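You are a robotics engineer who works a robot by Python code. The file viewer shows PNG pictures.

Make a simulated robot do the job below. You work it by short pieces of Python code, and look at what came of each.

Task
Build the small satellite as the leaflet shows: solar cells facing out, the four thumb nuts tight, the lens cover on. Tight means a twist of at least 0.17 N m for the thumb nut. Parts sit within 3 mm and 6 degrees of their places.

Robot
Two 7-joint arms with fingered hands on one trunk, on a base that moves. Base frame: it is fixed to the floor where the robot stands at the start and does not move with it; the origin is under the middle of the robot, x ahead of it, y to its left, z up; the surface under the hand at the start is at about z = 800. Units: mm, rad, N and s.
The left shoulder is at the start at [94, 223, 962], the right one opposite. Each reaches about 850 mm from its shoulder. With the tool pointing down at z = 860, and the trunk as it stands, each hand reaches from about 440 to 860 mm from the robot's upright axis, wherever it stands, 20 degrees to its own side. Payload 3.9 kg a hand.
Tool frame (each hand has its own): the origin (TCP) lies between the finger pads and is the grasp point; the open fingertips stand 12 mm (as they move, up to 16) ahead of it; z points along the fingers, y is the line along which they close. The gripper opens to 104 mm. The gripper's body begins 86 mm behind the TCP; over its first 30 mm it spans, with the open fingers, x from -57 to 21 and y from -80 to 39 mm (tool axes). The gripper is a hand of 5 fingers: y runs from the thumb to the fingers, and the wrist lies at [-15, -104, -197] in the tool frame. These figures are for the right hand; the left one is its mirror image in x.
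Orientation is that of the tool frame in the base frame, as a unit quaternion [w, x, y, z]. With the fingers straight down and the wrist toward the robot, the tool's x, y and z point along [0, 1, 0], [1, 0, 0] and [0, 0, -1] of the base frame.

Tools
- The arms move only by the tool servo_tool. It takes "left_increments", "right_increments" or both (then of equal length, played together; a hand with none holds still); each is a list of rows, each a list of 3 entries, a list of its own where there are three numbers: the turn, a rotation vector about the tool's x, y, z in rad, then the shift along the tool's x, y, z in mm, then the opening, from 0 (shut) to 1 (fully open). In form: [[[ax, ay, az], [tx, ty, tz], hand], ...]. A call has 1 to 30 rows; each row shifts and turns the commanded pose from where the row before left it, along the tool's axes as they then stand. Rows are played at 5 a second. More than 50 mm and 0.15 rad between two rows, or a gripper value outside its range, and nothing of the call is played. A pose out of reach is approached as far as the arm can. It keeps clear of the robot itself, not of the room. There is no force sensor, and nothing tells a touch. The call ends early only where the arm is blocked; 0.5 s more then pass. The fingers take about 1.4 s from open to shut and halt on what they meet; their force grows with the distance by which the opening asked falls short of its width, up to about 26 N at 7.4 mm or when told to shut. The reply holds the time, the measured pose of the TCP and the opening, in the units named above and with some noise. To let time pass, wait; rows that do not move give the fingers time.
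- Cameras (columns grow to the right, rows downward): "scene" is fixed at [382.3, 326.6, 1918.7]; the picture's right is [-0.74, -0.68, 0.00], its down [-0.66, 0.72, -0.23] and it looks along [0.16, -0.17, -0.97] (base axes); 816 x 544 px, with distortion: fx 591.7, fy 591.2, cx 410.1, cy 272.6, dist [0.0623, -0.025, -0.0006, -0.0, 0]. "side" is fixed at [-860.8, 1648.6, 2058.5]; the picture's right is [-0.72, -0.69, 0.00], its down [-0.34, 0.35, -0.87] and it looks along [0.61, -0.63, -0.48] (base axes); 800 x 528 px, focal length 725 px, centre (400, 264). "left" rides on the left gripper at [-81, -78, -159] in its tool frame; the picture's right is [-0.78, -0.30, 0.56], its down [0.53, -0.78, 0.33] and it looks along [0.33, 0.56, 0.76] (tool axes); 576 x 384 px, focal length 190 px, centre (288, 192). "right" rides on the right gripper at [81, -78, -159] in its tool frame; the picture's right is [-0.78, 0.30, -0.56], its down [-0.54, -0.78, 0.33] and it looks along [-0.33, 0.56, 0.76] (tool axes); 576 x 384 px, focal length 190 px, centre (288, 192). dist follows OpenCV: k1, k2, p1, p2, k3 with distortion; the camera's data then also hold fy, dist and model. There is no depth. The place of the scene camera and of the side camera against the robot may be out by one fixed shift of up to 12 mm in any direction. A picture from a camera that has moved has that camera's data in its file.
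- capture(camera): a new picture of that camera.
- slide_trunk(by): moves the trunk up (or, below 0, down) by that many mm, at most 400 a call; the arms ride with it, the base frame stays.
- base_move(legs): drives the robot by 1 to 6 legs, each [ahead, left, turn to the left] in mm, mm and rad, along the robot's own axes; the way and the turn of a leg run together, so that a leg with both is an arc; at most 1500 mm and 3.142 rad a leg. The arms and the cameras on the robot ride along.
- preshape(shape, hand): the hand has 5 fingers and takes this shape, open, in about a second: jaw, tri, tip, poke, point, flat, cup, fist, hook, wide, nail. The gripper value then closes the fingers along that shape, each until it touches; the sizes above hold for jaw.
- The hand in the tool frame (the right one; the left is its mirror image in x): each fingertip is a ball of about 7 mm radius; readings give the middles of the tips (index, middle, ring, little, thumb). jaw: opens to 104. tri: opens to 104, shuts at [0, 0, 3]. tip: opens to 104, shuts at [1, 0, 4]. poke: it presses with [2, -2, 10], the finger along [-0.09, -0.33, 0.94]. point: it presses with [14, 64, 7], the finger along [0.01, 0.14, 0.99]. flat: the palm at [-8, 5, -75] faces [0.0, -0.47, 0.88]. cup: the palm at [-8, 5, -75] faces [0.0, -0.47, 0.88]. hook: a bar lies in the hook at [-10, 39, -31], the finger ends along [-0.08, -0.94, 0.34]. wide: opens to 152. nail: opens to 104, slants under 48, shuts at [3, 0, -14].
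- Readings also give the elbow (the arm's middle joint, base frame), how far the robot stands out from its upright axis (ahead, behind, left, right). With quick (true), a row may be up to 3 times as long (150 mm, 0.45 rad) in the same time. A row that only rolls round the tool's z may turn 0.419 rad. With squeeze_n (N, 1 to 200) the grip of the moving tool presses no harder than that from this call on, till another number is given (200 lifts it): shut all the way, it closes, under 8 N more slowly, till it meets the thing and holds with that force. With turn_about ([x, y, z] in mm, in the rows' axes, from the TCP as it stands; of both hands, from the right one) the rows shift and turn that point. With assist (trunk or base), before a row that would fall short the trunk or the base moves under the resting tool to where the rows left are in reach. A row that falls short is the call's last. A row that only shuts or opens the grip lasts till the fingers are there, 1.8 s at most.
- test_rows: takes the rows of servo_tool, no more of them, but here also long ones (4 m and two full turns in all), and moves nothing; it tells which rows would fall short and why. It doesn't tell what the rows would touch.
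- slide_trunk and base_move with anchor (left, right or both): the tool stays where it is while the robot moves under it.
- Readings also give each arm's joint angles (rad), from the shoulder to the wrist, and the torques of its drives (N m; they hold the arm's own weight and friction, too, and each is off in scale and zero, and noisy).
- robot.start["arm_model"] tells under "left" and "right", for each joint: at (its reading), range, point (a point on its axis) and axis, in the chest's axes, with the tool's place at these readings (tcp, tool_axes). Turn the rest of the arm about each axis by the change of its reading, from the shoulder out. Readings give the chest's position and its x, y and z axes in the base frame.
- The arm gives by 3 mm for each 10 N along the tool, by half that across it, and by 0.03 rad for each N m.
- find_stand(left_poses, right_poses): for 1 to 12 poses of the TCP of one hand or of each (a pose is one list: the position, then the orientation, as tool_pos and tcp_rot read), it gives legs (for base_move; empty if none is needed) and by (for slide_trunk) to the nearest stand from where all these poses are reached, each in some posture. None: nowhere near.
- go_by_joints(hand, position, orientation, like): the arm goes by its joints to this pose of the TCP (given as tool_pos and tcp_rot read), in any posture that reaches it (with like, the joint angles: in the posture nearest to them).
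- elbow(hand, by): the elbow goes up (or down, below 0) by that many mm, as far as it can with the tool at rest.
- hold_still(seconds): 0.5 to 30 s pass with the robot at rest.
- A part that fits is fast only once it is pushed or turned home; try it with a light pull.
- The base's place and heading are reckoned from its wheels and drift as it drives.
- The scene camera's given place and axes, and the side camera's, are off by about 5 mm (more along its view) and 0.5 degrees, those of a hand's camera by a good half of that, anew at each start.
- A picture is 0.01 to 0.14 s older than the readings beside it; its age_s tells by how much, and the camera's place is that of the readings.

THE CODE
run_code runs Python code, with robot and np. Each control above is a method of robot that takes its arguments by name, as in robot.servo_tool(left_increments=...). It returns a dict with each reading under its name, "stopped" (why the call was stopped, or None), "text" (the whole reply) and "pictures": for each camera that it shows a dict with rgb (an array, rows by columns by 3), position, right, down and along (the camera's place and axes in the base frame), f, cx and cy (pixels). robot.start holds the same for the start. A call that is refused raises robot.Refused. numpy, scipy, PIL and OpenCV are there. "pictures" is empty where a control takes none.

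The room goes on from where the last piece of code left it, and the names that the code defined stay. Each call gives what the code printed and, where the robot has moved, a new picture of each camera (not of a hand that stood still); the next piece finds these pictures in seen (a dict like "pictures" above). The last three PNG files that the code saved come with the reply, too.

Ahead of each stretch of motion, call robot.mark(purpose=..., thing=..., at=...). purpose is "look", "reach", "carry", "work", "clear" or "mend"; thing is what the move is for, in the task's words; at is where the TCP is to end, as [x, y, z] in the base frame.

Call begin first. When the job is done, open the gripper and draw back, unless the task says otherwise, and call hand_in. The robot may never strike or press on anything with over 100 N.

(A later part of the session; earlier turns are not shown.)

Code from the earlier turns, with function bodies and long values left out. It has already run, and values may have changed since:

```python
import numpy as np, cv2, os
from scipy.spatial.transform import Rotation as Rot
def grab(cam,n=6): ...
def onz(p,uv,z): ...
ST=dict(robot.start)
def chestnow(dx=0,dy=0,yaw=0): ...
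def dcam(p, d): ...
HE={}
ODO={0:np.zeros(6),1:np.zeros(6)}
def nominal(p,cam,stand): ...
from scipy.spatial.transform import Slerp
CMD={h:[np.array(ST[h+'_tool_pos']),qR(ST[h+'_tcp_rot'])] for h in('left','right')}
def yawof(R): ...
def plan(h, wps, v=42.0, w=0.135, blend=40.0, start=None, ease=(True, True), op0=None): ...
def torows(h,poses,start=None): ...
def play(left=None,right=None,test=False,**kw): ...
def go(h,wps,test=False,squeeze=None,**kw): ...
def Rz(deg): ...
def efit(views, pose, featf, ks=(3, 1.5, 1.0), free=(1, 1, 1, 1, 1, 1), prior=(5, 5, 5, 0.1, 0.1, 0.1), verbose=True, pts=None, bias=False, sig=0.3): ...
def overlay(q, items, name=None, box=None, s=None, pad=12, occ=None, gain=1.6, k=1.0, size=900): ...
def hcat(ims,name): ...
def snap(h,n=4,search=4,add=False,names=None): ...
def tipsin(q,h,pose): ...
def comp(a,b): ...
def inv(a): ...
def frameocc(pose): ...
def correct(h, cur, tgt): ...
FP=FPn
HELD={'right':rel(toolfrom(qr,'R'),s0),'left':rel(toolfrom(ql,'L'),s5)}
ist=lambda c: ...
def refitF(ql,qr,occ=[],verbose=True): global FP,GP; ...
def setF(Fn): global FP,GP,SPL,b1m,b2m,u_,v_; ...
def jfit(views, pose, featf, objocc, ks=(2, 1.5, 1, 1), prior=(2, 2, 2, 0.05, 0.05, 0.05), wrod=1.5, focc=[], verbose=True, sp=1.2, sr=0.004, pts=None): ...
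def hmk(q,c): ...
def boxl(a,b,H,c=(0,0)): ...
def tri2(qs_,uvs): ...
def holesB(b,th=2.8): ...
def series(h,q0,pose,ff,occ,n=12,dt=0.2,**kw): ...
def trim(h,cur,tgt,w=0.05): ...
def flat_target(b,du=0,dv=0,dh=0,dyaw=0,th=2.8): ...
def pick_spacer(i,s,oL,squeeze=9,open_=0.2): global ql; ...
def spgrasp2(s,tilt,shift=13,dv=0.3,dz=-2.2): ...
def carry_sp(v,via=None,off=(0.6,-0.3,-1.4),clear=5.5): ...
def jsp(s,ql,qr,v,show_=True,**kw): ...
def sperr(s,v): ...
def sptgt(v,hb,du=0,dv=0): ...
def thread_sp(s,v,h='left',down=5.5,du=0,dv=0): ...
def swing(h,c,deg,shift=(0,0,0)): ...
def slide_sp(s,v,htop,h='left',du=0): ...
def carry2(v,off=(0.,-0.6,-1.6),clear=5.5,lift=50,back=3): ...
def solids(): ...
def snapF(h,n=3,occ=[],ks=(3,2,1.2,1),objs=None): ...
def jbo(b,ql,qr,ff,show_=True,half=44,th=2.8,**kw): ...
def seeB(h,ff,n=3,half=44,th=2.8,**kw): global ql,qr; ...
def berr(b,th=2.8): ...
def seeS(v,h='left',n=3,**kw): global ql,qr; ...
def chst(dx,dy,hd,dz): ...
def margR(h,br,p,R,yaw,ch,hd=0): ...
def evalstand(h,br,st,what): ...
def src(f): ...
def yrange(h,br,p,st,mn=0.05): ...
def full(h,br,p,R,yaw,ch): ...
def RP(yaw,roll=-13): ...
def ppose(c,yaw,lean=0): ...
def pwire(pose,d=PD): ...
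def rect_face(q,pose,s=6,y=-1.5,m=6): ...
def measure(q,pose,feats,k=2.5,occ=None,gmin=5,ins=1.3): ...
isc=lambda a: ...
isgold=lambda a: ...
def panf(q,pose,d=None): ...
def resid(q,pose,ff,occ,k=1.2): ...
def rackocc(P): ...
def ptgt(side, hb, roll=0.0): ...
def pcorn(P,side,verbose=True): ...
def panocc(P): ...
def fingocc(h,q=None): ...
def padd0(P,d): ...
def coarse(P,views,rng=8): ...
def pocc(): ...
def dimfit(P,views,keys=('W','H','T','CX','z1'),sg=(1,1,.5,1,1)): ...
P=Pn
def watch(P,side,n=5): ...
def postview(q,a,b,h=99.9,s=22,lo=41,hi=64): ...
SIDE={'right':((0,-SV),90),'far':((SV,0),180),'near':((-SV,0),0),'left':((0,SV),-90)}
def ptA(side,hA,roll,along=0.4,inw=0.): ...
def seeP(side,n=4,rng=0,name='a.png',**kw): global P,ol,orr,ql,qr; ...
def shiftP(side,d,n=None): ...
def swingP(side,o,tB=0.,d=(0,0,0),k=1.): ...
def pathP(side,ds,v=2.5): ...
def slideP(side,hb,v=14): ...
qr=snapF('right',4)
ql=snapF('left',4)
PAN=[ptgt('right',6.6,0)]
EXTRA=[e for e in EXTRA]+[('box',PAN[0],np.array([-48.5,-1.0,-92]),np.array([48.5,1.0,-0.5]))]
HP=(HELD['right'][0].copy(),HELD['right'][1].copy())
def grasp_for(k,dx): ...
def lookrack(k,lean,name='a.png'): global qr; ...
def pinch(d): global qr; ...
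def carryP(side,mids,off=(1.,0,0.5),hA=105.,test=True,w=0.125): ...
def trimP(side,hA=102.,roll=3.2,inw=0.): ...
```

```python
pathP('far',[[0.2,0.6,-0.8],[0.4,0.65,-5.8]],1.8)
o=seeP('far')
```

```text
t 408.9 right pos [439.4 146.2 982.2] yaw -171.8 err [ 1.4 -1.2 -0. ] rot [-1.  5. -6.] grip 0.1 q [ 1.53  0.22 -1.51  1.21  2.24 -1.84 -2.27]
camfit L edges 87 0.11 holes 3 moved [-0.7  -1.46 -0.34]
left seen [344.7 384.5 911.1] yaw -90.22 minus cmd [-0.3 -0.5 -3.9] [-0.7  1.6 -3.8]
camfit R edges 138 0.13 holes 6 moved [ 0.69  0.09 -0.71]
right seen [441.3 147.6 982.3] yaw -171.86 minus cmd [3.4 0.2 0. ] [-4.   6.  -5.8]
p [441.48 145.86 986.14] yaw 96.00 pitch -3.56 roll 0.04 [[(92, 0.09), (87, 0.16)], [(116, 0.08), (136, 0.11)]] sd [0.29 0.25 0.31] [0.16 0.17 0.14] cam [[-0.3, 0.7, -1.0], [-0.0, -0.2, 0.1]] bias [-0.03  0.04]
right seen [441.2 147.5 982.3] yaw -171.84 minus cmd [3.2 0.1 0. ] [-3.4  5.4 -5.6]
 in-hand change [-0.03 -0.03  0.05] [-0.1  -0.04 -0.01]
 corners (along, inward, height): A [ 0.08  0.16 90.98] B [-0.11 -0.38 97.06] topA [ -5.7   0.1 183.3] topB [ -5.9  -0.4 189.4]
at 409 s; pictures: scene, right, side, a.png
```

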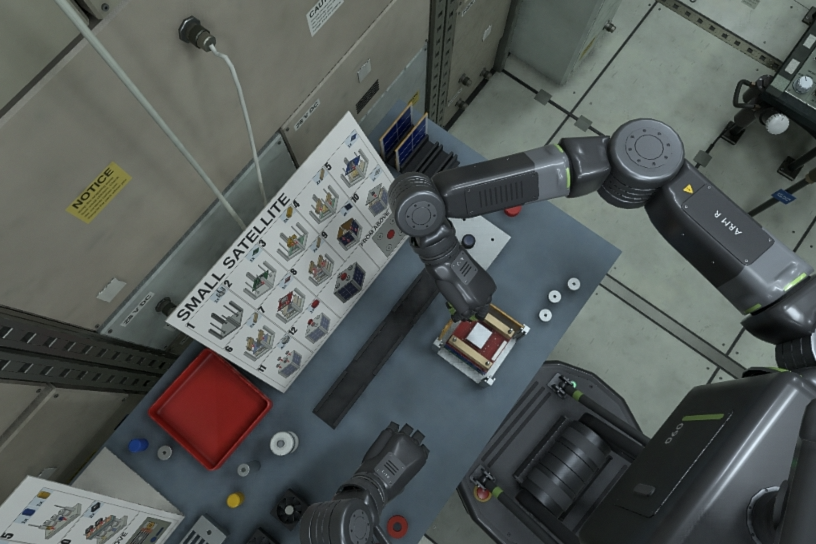

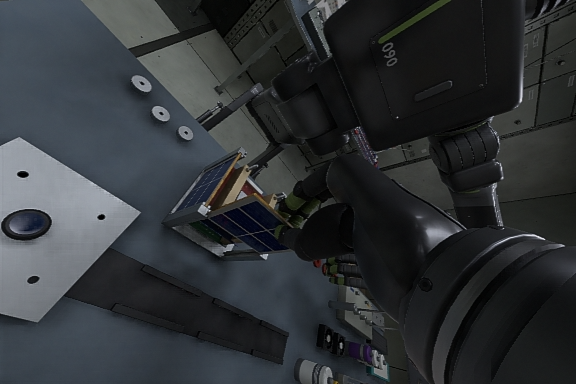

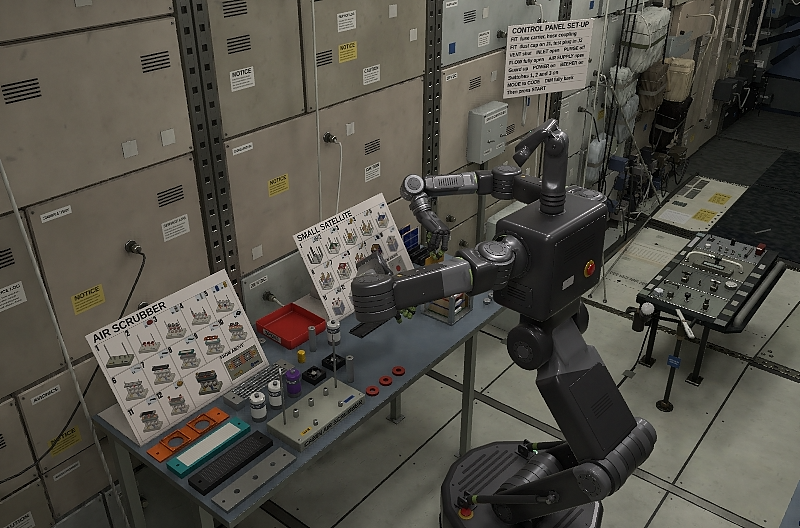

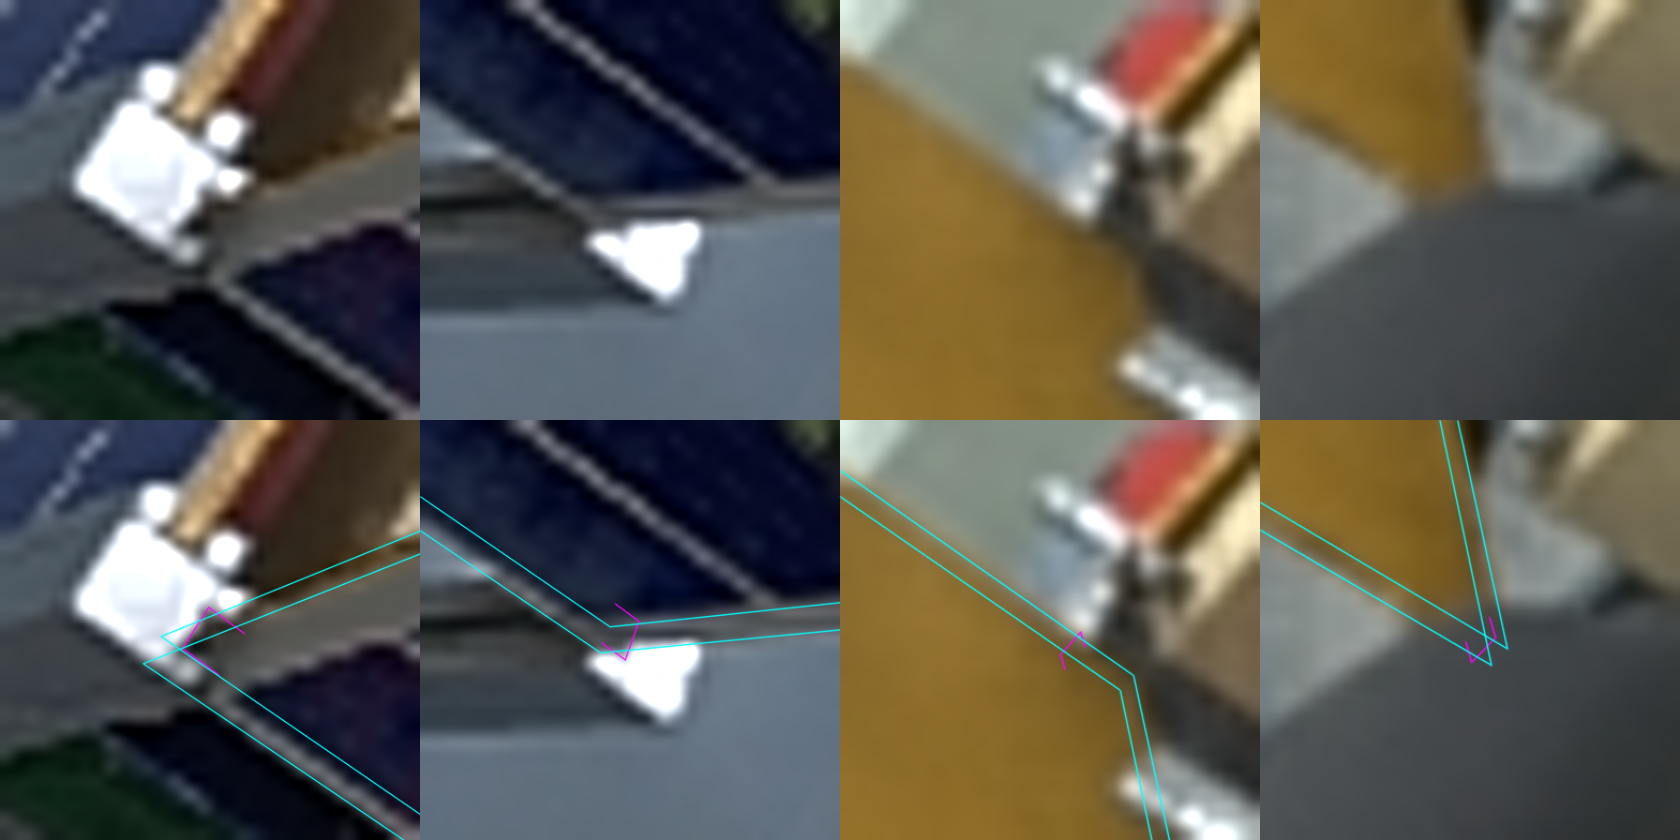

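```python
slideP('far',8.5)
o=seeP('far',name='b.png'); qr['st']=dict(ST); print(tipsin(qr,'right',FP)[[0,1,4]])
hcat([overlay(q,[(P,panf(q,P))],None,k=0,size=700,pad=25) for q in(ql,qr)],'a.png')
```

```text
t 411.2 right pos [439.6 152.3 896. ] yaw -171.8 err [ 2.4 -0.5 -0.8] rot [ 2. -1. -5.] grip 0.1 q [ 1.42  0.16 -1.6   1.13  2.12 -1.77 -2.34]
camfit L edges 88 0.15 holes 3 moved [-0.77 -1.32 -0.35]
left seen [344.8 384.4 911.2] yaw -90.25 minus cmd [-0.2 -0.6 -3.8] [-0.5  0.  -4.3]
camfit R edges 112 0.12 holes 6 moved [ 0.71  0.35 -0.99]
right seen [440.2 153.1 896.9] yaw -171.80 minus cmd [3.  0.3 0.1] [-2.1  1.4 -5.2]
p [441.11 151.21 901.57] yaw 96.15 pitch 0.03 roll 0.13 [[(6, 0.44), (88, 0.15)], [(88, 0.03), (113, 0.11)]] sd [0.33 0.24 0.47] [0.21 0.21 0.21] cam [[-0.1, 0.0, -0.3], [-0.1, 0.0, -0.0]] bias [-0.01  0.  ]
right seen [440.2 153.  896.9] yaw -171.79 minus cmd [3.  0.2 0.1] [-1.9  1.7 -5.1]
 in-hand change [-0.52 -0.55  0.75] [ 0.33  0.09 -0.22]
 corners (along, inward, height): A [-0.45 -0.01  9.3 ] B [-0.45 -0.3   9.25] topA [ -0.4  -0.2 101.8] topB [ -0.4  -0.5 101.7]
[[49.5 -5.5 90.9]
 [48.9 11.3 96.8]
 [62.6  2.  92.9]]
at 411 s; pictures: scene, right, side, b.png, a.png
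```

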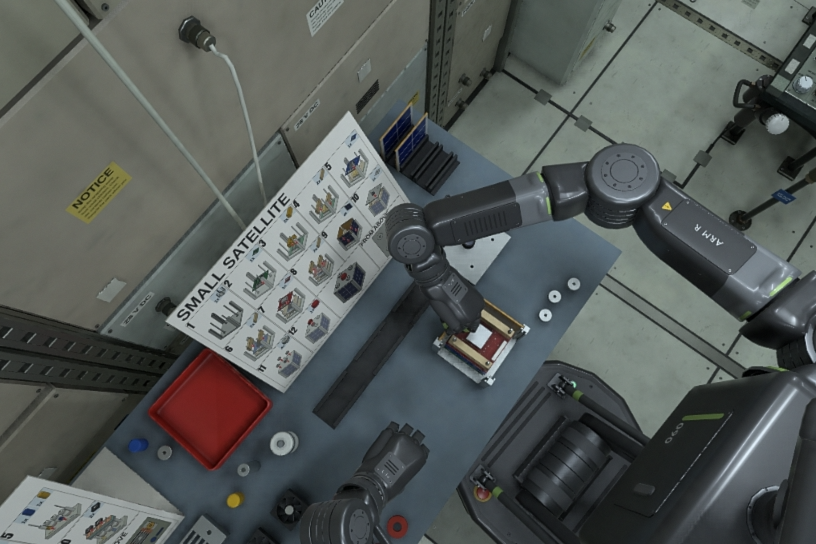

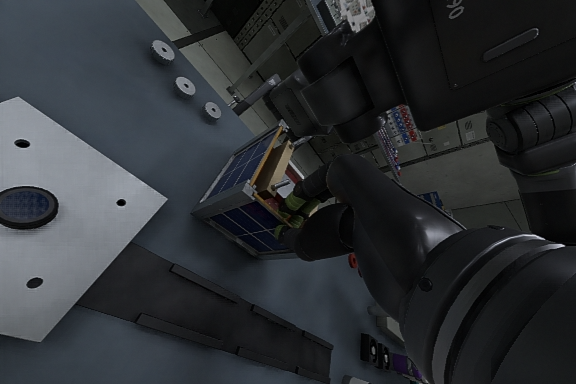

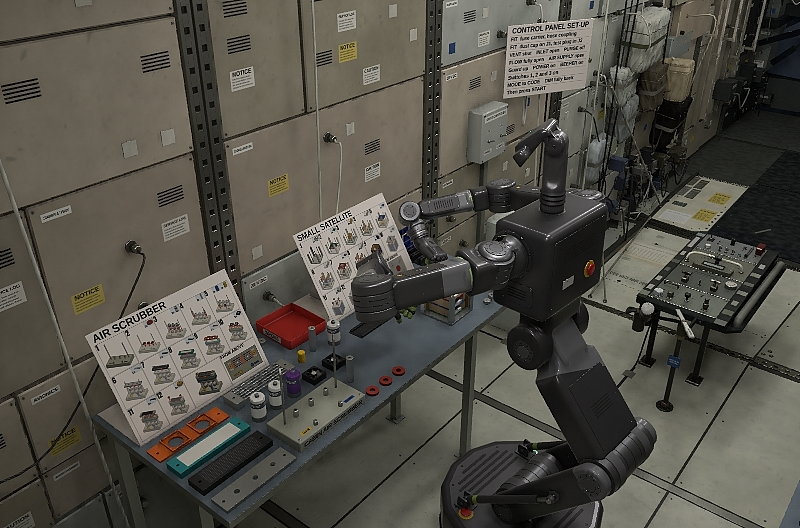

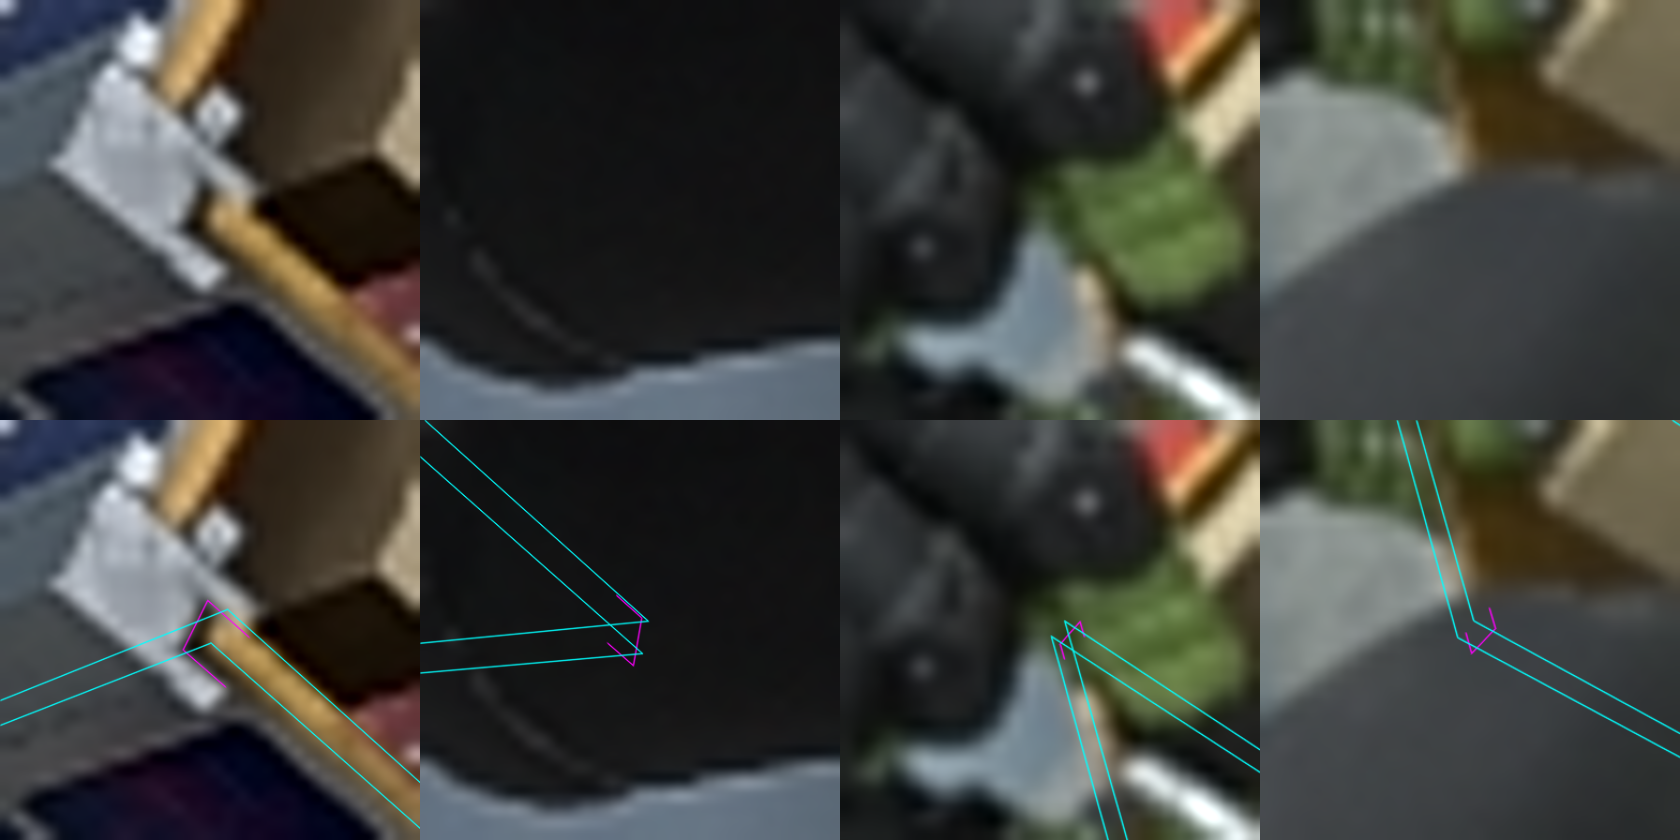

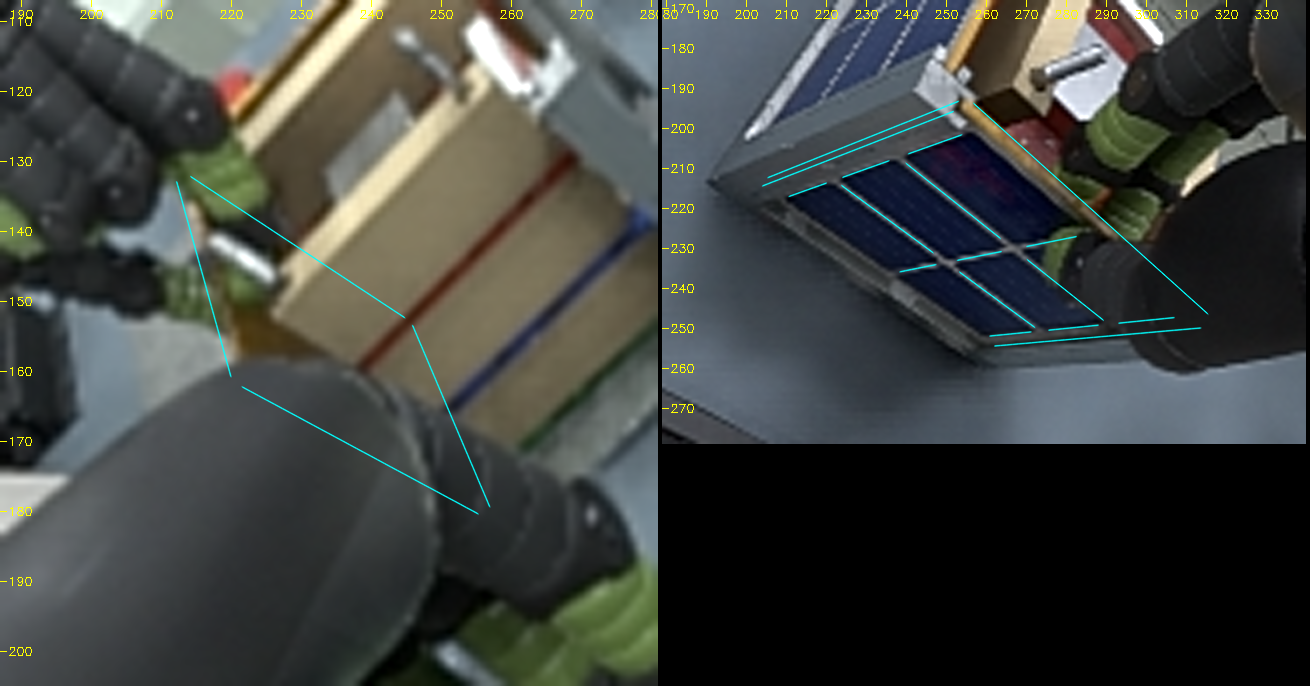

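```python
p0,R0=CMD['right']
robot.mark(purpose='clear',thing='solar panel',at=[float(x) for x in p0+[0,0,55]])
play(right=[(p0+[0,0,-1.5],R0,0.),(p0+[0,0,-1.5],R0,0.1),(p0+[0,0,-1.5],R0,0.1)])
PAN.append(ptgt('far',6.6,0)); EXTRA.append(('box',PAN[-1],np.array([-48.5,-1.0,-92]),np.array([48.5,1.0,-0.5])))
def seated(side):
    global qr
    qr=snapF('right',4); Pf=efit([(qr,hmk(qr,'R')+frameocc(FP))],ptgt(side,6.6,0),panf,ks=(2,1.5,1),prior=(1,.5,3,.01,.01,.01)); pcorn(Pf,side)
    overlay(qr,[(Pf,panf(qr,Pf))],'b.png',k=0,size=700,pad=25)
seated('far')
def yawpath(R0,R1,y0,y1):
    T0=Rz(-y0)@R0; T1=Rz(-y1)@R1; sl=Slerp([0,1],Rot.from_matrix([T0,T1])); return lambda f:Rz(y0+f*(y1-y0))@sl(f).as_matrix()
p0,R0=CMD['right']; g,Rg=grasp_for(2,1.5); g=g+[-0.5,2,0]; Rm=yawpath(R0,Rg,188,6)
robot.mark(purpose='reach',thing='solar panel',at=[float(x) for x in g])
go('right',[(p0+[0,0,58],None,None,20),(np.array([520,50,975.]),Rm(.45),None),(g+[-45,0,62],Rm(.95),0.11),(g+[0,0,24],Rg,0.11,22)],blend=[12,50,30],w=0.14)
Pk=lookrack(2,2.3)
```

```text
t 413.1 right pos [437.6 152.5 895.3] yaw -171.8 err [ 0.4 -0.3  0. ] rot [ 2. -1. -5.] grip 10.1 q [ 1.41  0.16 -1.6   1.13  2.12 -1.77 -2.34]
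camfit R edges 112 0.13 holes 6 moved [ 0.24  0.63 -0.54]
right seen [439.7 153.2 894.7] yaw -171.77 minus cmd [ 2.5  0.4 -0.6] [-1.9  0.8 -4.7]
p [441.01 151.34 899.72] yaw 96.12 pitch 0.06 roll -0.04 n,med [(90, 0.04)] sd [0.44 0.27 0.64] [0.18 0.2  0.16] 
 corners (along, inward, height): A [-0.36 -0.18  7.48] B [-0.36 -0.52  7.37] topA [ -0.3  -0.1 100. ] topB [-0.3 -0.5 99.9]
t 419.5 right pos [731.1 -58.2 915.2] yaw 5.9 err [ 1.5 -1.8 -1. ] rot [ 3. -1. -2.] grip 10.8 q [ 1.6   0.45 -1.86  1.11  1.   -0.87  0.81]
Traceback (most recent call last):
  File "code36", line 4, in snap
    o=detect(q,names,search,False); q,d,e=pnp(q,o,sp=1.5,sr=.005,sig=0.5); o=detect(q,names,2,False); q2,d2,e=pnp(q,o,sp=1.5,sr=.005); o={k:v for k,v in o.items() if e[k]<0.6}
                                          ~~~^^^^^^^^^^^^^^^^^^^^^^^^^^^^
  File "code17", line 7, in pnp
    s=least_squares(f,np.zeros(6),loss='soft_l1',x_scale=[1,1,1,.003,.003,.003])
  File "code17", line 6, in <lambda>
    f=lambda d:np.r_[((proj(dcam(p,d),P3)-UV)/sig).ravel(),d[:3]/sp,d[3:]/sr]
                       ~~~~^^^^^^^^^^^^^^
  File "code5", line 7, in proj
    X=np.atleast_2d(np.array(X,float)); Y=(X-p['position'])@camR(p)
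                                           ~^~~~~~~~~~~~~~
ValueError: operands could not be broadcast together with shapes (1,0) (3,)
at 419 s; pictures: scene, right, side, b.png
```

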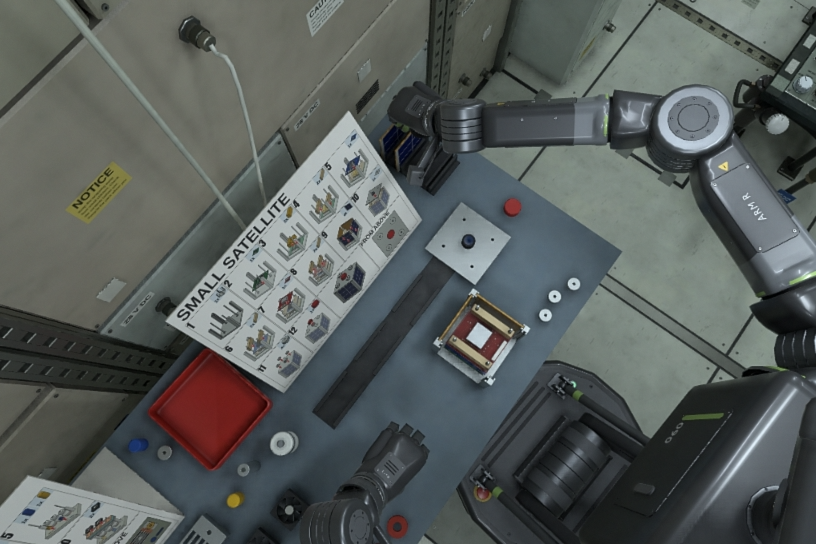

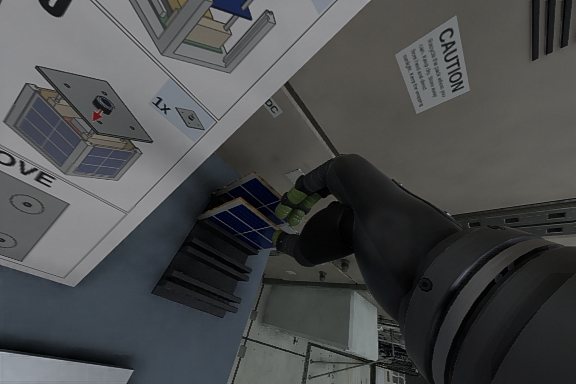

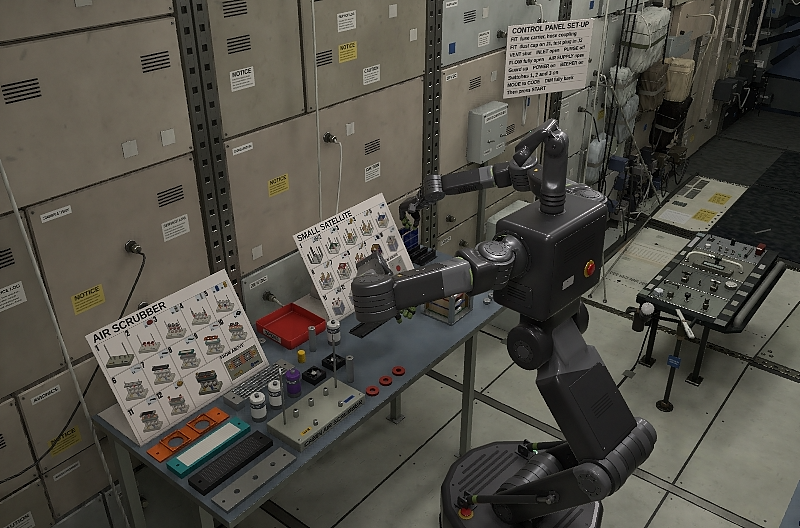

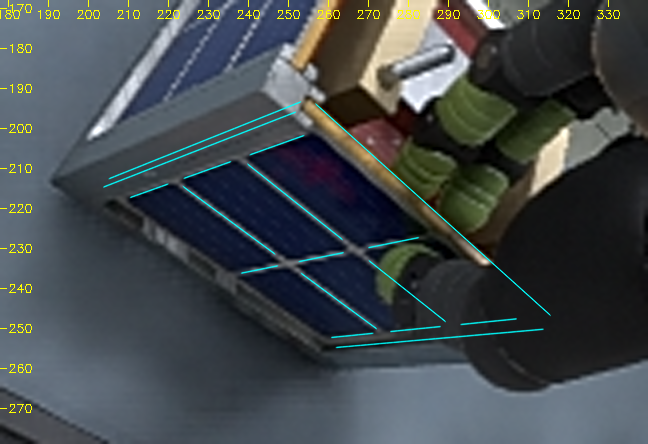

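```python
_snap0=globals().get('_snap0',snap)
def snap(h,n=4,**kw):
    try: return _snap0(h,n,**kw)
    except ValueError:
        q=nominal(grab(h,n),h[0].upper(),max(ODO)); q['st']=dict(ST); return q
Pk=lookrack(2,2.3)
S=dcam(grab('scene',2),HE['S']); D=dcam(grab('side',2),HE['D']) if 'D' in HE else grab('side',2)
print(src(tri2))
tr=tri2([S,D],[(348.8,111.5),(383.5,193)]); print(tr)
br_=onz(S,np.array([422.,220.]),803); bl_=onz(S,np.array([284.,392.]),803); print(br_,bl_)
tr=np.array(tr[0] if isinstance(tr,tuple) else tr).ravel(); br_=np.array(br_).ravel(); bl_=np.array(bl_).ravel()
nL=np.cross(bl_-br_,tr-br_); nL/=np.linalg.norm(nL); nL*=np.sign(nL[2]); print(nL)
for k in(2,3):
    g,Rg=grasp_for(k,0); cam=g+Rg@[81,-78,-159]; print(k,cam.round(),'dist to leaflet plane',((cam-br_)@nL).round(1))
```

```text
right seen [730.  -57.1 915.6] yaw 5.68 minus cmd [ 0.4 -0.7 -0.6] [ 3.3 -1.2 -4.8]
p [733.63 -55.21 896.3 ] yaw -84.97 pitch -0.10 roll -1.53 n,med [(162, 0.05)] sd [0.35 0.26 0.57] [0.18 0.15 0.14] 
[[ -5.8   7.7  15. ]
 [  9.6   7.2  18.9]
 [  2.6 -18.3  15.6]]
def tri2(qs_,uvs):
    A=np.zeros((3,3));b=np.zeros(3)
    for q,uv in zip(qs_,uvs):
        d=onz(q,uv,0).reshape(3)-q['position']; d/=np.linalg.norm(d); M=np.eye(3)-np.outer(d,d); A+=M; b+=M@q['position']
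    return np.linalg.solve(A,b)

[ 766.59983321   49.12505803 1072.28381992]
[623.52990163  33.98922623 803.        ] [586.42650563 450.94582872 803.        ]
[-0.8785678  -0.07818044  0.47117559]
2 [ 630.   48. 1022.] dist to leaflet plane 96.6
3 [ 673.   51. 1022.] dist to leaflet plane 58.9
at 419 s; pictures: a.png
```

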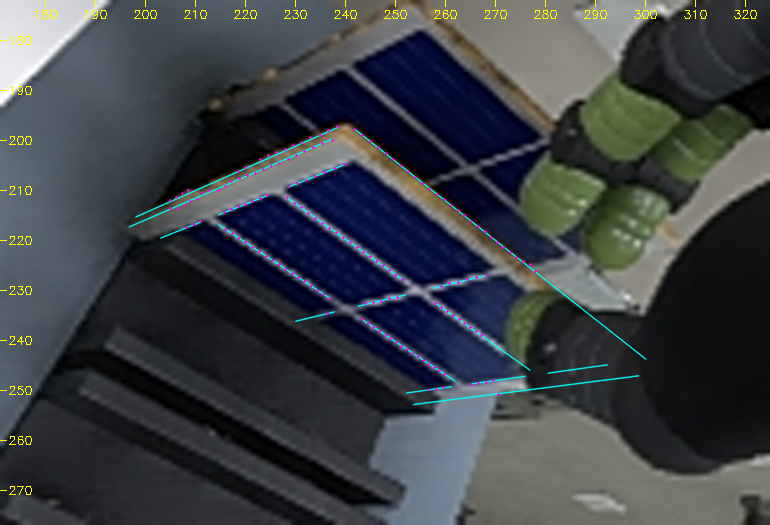

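```python
Pk=pinch([2.6,0.2,-24.0])
```

```text
t 420.7 right pos [733.7 -56.8 891.6] yaw 5.9 err [ 1.5 -0.6 -0.6] rot [ 3. -1. -2.] grip 10.8 q [ 1.56  0.43 -1.86  1.06  0.98 -0.84  0.82]
t 421.6 right pos [733.7 -57.1 891.5] yaw 5.9 err [ 1.5 -0.9 -0.7] rot [ 3. -1. -2.] grip 2.2 q [ 1.56  0.43 -1.86  1.06  0.98 -0.84  0.82]
[[8.0, 5.3, 2.8], [-8.0, 5.9, 3.6], [-25.1, -7.5, -56.0], [-36.3, -8.1, -62.9], [0.1, -8.1, 2.0]]
right seen [733.4 -56.9 890.9] yaw 5.75 minus cmd [ 1.2 -0.7 -1.3] [ 2.3 -1.1 -3.7]
 coarse (np.float64(74.69851373997356), np.float64(-2.0))
p [733.01 -55.89 895.14] yaw -84.29 pitch 0.35 roll -0.49 n,med [(131, 0.04)] sd [0.58 0.38 0.85] [0.2  0.21 0.17] 
[[-6.   6.  -8.4]
 [ 9.7  6.4 -5.4]
 [ 1.5 -7.6 -6.8]]
[ 0.  -1.5  1.5] [-0.6  0.2  0.5]
at 422 s; pictures: scene, right, side, a.png
```

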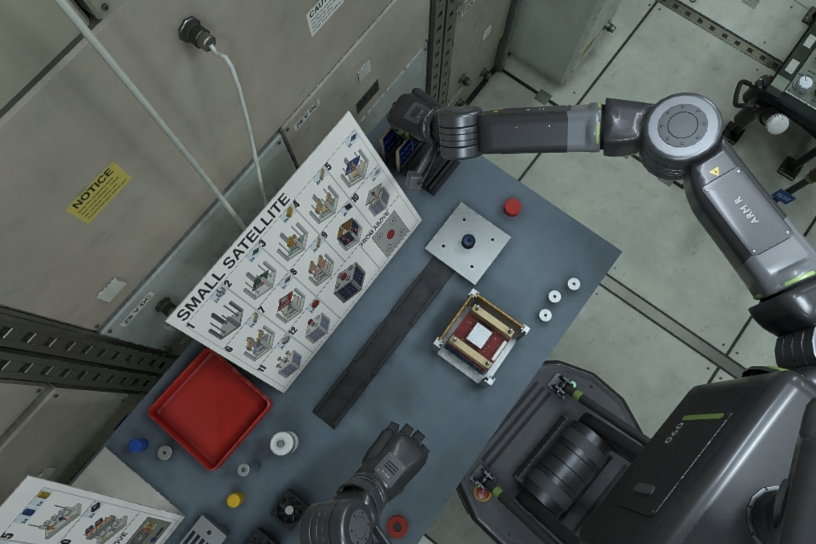

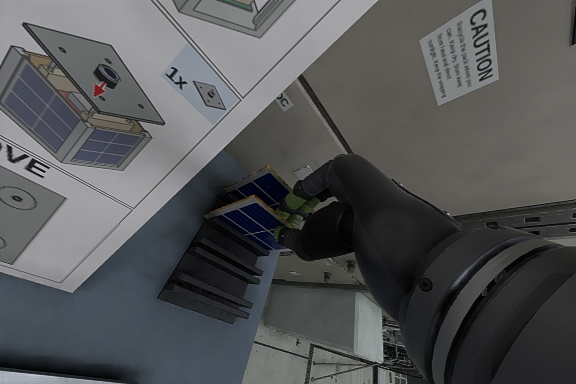

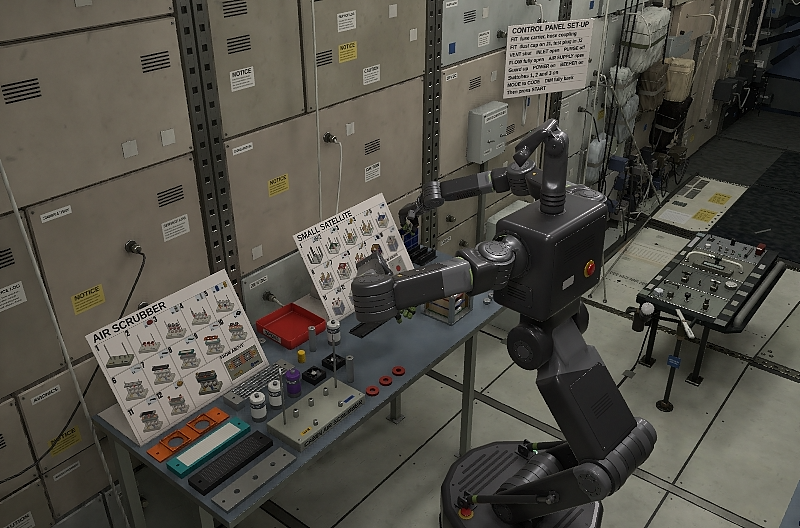

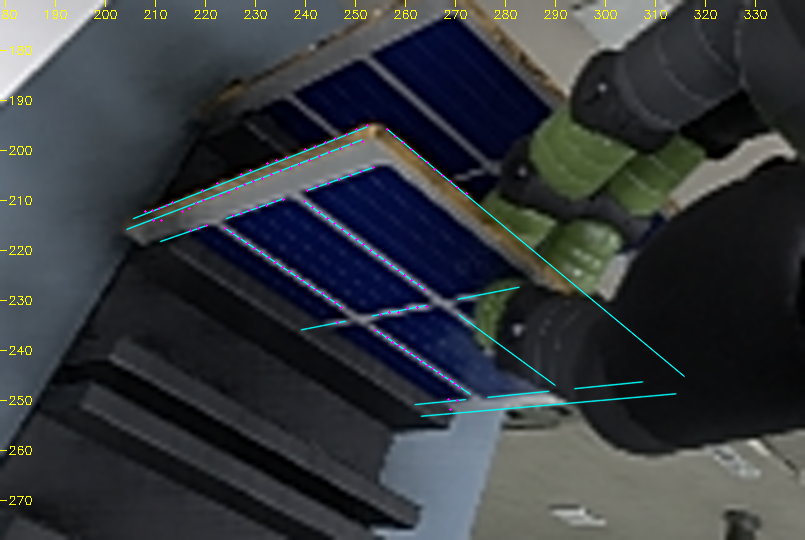

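```python
side='left'; mids=[((630,-48,985),.03),((520,100,1022),.4),((450,225,1022),.92)]
pT,RT=comp(ptA(side,105.,3.),inv(HELD['right'])); pT=pT-[1.5,0,0]; p0,R0=CMD['right']; Rm=yawpath(R0,RT,yawof(R0),yawof(RT)); print(pT,yawof(RT))
wp=[(p0+[0,0,42],None,None,12)]+[(np.array(p,float),Rm(f),None,36) for p,f in mids]+[(pT,RT,None,20)]
tr_=plan('right',wp,blend=[14,45,45,45],w=0.125); tl_=plan('left',[(np.array([345,425,915.]),None,None,8)])
x=play(left=tl_,right=tr_,test=True)
pd,Rd=comp(ptgt(side,18.,0),inv(HELD['right']))
print(robot.test_rows(right_increments=torows('right',tr_[::2]+[tr_[-1],(pd,Rd,0.)]))['text'])
print([full('right','B',p,R,-83.7,chestnow()) for p,R in((pT,RT),(pd,Rd))])
```

```text
[381.68463016 200.17360625 995.57999918] -83.38851359867085
24 rows; right hand would fall short: row 20 (row 20: the arm would meet the robot's body; short by 8.0 mm and 0.035 rad; another posture of the arm reaches the last pose; with assist the robot looks for a place from which the rows are in reach)
left fingertips at the last pose, as now bent (base frame): [[339.0, 407.0, 909.0], [356.0, 407.0, 909.0], [373.0, 407.0, 913.0], [388.0, 405.0, 925.0], [345.0, 442.0, 910.0]]
right fingertips at the last pose, as now bent (base frame): [[391.0, 194.0, 990.0], [374.0, 192.0, 995.0], [374.0, 210.0, 1056.0], [365.0, 211.0, 1065.0], [382.0, 207.0, 992.0]]
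every row is in reach
right fingertips at the last pose, as now bent (base frame): [[388.0, 194.0, 901.0], [372.0, 192.0, 905.0], [368.0, 210.0, 966.0], [359.0, 210.0, 974.0], [379.0, 207.0, 903.0]]
[(0.06, 2), (0.05, 2)]
at 422 s; pictures: scene, side
```

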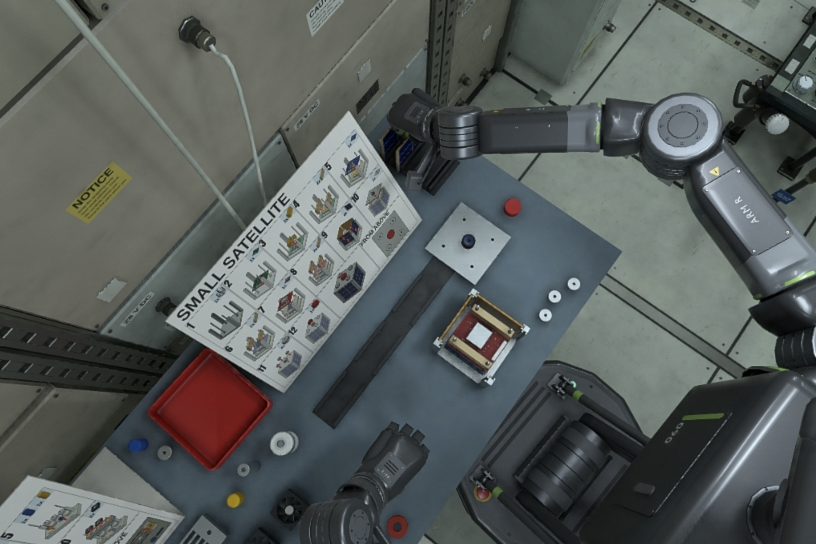

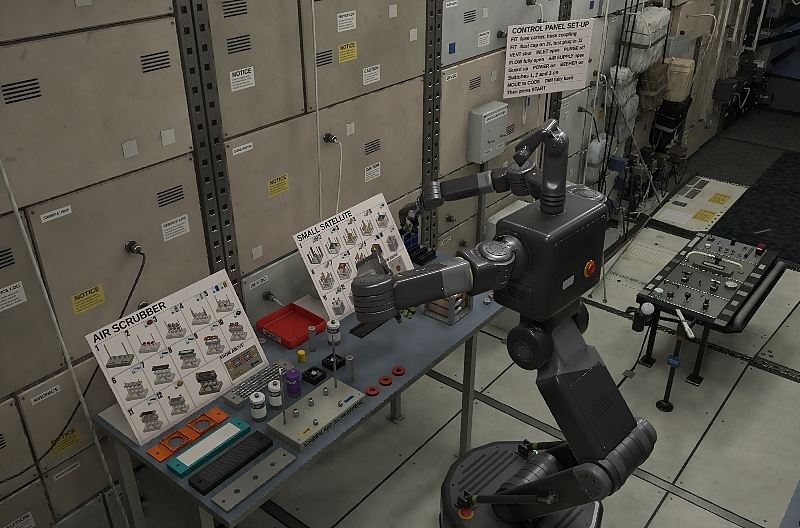

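```python
def tryp(mids,dp=(0,0,0),dyaw=0,both=False):
    RT2=Rz(dyaw)@RT; Rm=yawpath(R0,RT2,yawof(R0),yawof(RT2))
    wp=[(p0+[0,0,42],None,None,12)]+[(np.array(p,float),Rm(f),None,36) for p,f in mids]+[(pT+dp,RT2,None,20),(pd+dp,Rz(dyaw)@Rd,None,30)]
    t=plan('right',wp,blend=[14]+[45]*len(mids)+[0],w=0.125)
    kw=dict(right_increments=torows('right',t[:30]))
    if both: kw['left_increments']=torows('left',(tl_+[tl_[-1]]*30)[:len(t[:30])])
    x=robot.test_rows(**kw)['text'].split('\n')[0]; print(len(t),dp,dyaw,both,x[:170])
m2=[((630,-48,985),.03),((520,90,1022),.4),((440,200,1022),.85)]
tryp(mids); tryp(m2); tryp(m2,both=True)
for dp in((0,6,0),(0,12,0),(-8,0,0),(0,20,0)): tryp(m2,dp)
tryp(m2,dyaw=-3); tryp(m2,dyaw=-6)
for st in[(0,0,0,0),(0,40,0,0),(0,80,0,0),(0,0,8,0),(-30,0,0,0),(0,0,0,60),(0,0,0,-60)]:
    ch=chst(*st); print(st,[full('right','B',p,R,-83.7,ch) for p,R in((pT,RT),(pd,Rd))],'P4',full('right','B',*grasp_for(3,0),5.4,ch),'near',full('right','B',*comp(ptA('near',105.,3.),inv(HP)),6.3,ch))
```

```text
27 (0, 0, 0) 0 False right hand would fall short: row 20 (row 20: the arm would meet the robot's body; short by 10.0 mm and 0.035 rad; another posture of the arm reaches the last pose; with a
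25 (0, 0, 0) 0 False every row is in reach
25 (0, 0, 0) 0 True every row is in reach
25 (0, 6, 0) 0 False every row is in reach
25 (0, 12, 0) 0 False every row is in reach
26 (-8, 0, 0) 0 False every row is in reach
25 (0, 20, 0) 0 False every row is in reach
25 (0, 0, 0) -3 False every row is in reach
26 (0, 0, 0) -6 False every row is in reach
(0, 0, 0, 0) [(0.06, 2), (0.05, 2)] P4 (0.69, 2) near (0.18, 4)
(0, 40, 0, 0) [(0.16, 2), (0.11, 7)] P4 (0.74, 4) near (0.07, 4)
(0, 80, 0, 0) [(0.23, 6), (0.1, 7)] P4 (0.73, 4) near (-1, 0)
(0, 0, 8, 0) [(0.16, 6), (0.05, 7)] P4 (0.95, 2) near (0.12, 4)
(-30, 0, 0, 0) [(0.04, 6), (0.06, 2)] P4 (0.24, 4) near (0.24, 4)
(0, 0, 0, 60) [(0.05, 2), (0.06, 2)] P4 (0.57, 4) near (0.21, 4)
(0, 0, 0, -60) [(0.03, 6), (0.05, 2)] P4 (0.72, 2) near (0.21, 4)
at 422 s; pictures: scene, side
```

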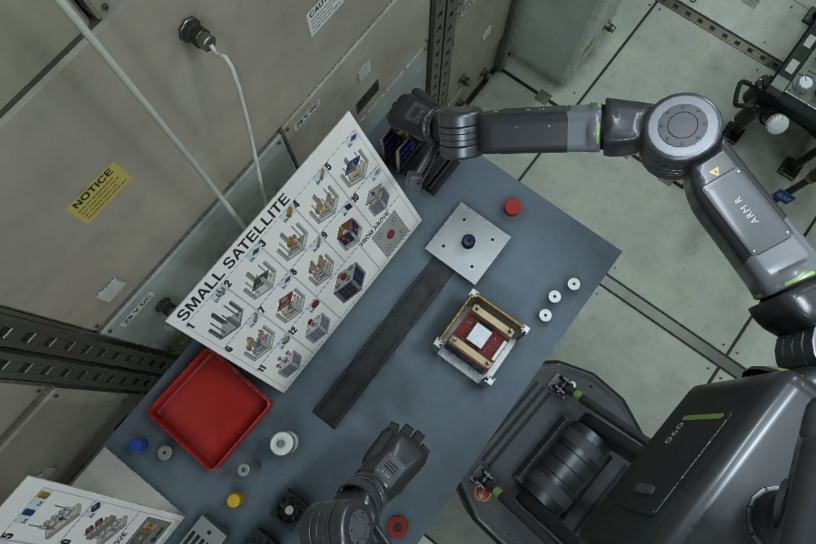

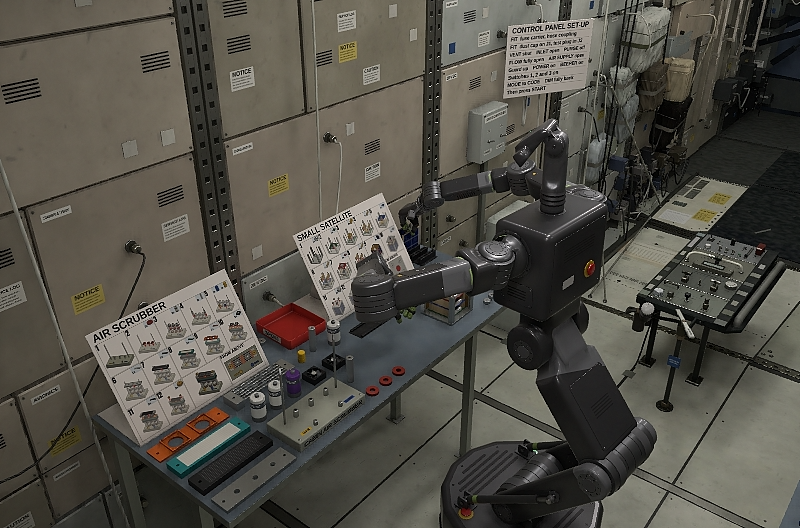

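```python
m2=[((630,-48,985),.03),((520,90,1026),.42),((440,201,1026),.9)]
Rm=yawpath(R0,RT,yawof(R0),yawof(RT))
wp=[(p0+[0,0,42],None,None,12)]+[(np.array(p,float),Rm(f),None,36) for p,f in m2]+[(pT,RT,None,18)]
tr_=plan('right',wp,blend=[14,45,45,45],w=0.125)
x=play(left=tl_,right=tr_,test=True)
if 'every row is in reach' in x:
    robot.mark(purpose='carry',thing='solar panel',at=[float(v) for v in pT])
    play(left=tl_,right=tr_); o=seeP('left',rng=6)
```

```text
23 rows; every row is in reach
left fingertips at the last pose, as now bent (base frame): [[339.0, 407.0, 909.0], [356.0, 407.0, 909.0], [373.0, 407.0, 913.0], [388.0, 405.0, 925.0], [345.0, 442.0, 910.0]]
right fingertips at the last pose, as now bent (base frame): [[390.0, 194.0, 990.0], [374.0, 193.0, 995.0], [374.0, 211.0, 1056.0], [365.0, 211.0, 1065.0], [381.0, 208.0, 992.0]]
t 426.8 left pos [345.8 423.4 911.9] yaw -90.1 err [ 0.8 -1.6 -3.1] rot [ 0. -2. -2.] grip 21.2 q [ 1.8   1.44 -2.03  2.11  2.05 -0.98 -1.15]
t 426.8 right pos [383.7 200.3 995.6] yaw -83.6 err [2.  0.1 0. ] rot [ 1. -3. -3.] grip 1.3 q [ 1.92 -0.28 -1.94  1.29  2.08 -2.    2.82]
camfit L edges 106 0.11 holes 4 moved [-0.37 -1.68 -0.09]
left seen [345.3 423.5 912.5] yaw -90.21 minus cmd [ 0.3 -1.5 -2.5] [-0.6 -0.1 -3.7]
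camfit R edges 131 0.13 holes 6 moved [ 1.56 -0.03 -0.93]
right seen [384.2 201.8 994.3] yaw -83.53 minus cmd [ 2.6  1.6 -1.3] [ 1.6 -2.3 -2.2]
 coarse (np.float64(67.8966467889386), np.float64(0.0))
p [385.53 200.84 998.46] yaw -174.56 pitch -4.06 roll -1.29 [[(146, 0.03), (105, 0.13)], [(121, 0.07), (131, 0.12)]] sd [0.2  0.35 0.27] [0.19 0.12 0.19] cam [[-0.4, 0.4, 1.0], [0.4, -0.2, -0.2]] bias [-0.01 -0.02]
right seen [384.2 201.7 994.7] yaw -83.50 minus cmd [ 2.6  1.5 -0.9] [ 2.5 -1.9 -1.8]
 in-hand change [ 0.12  1.36 -0.4 ] [-1.21 -1.18 -0.79]
 corners (along, inward, height): A [  1.06  -1.48 102.95] B [  0.81  -2.98 109.89] topA [ -5.5   0.7 195.2] topB [ -5.7  -0.8 202.1]
at 427 s; pictures: scene, right, left, side, a.png
```

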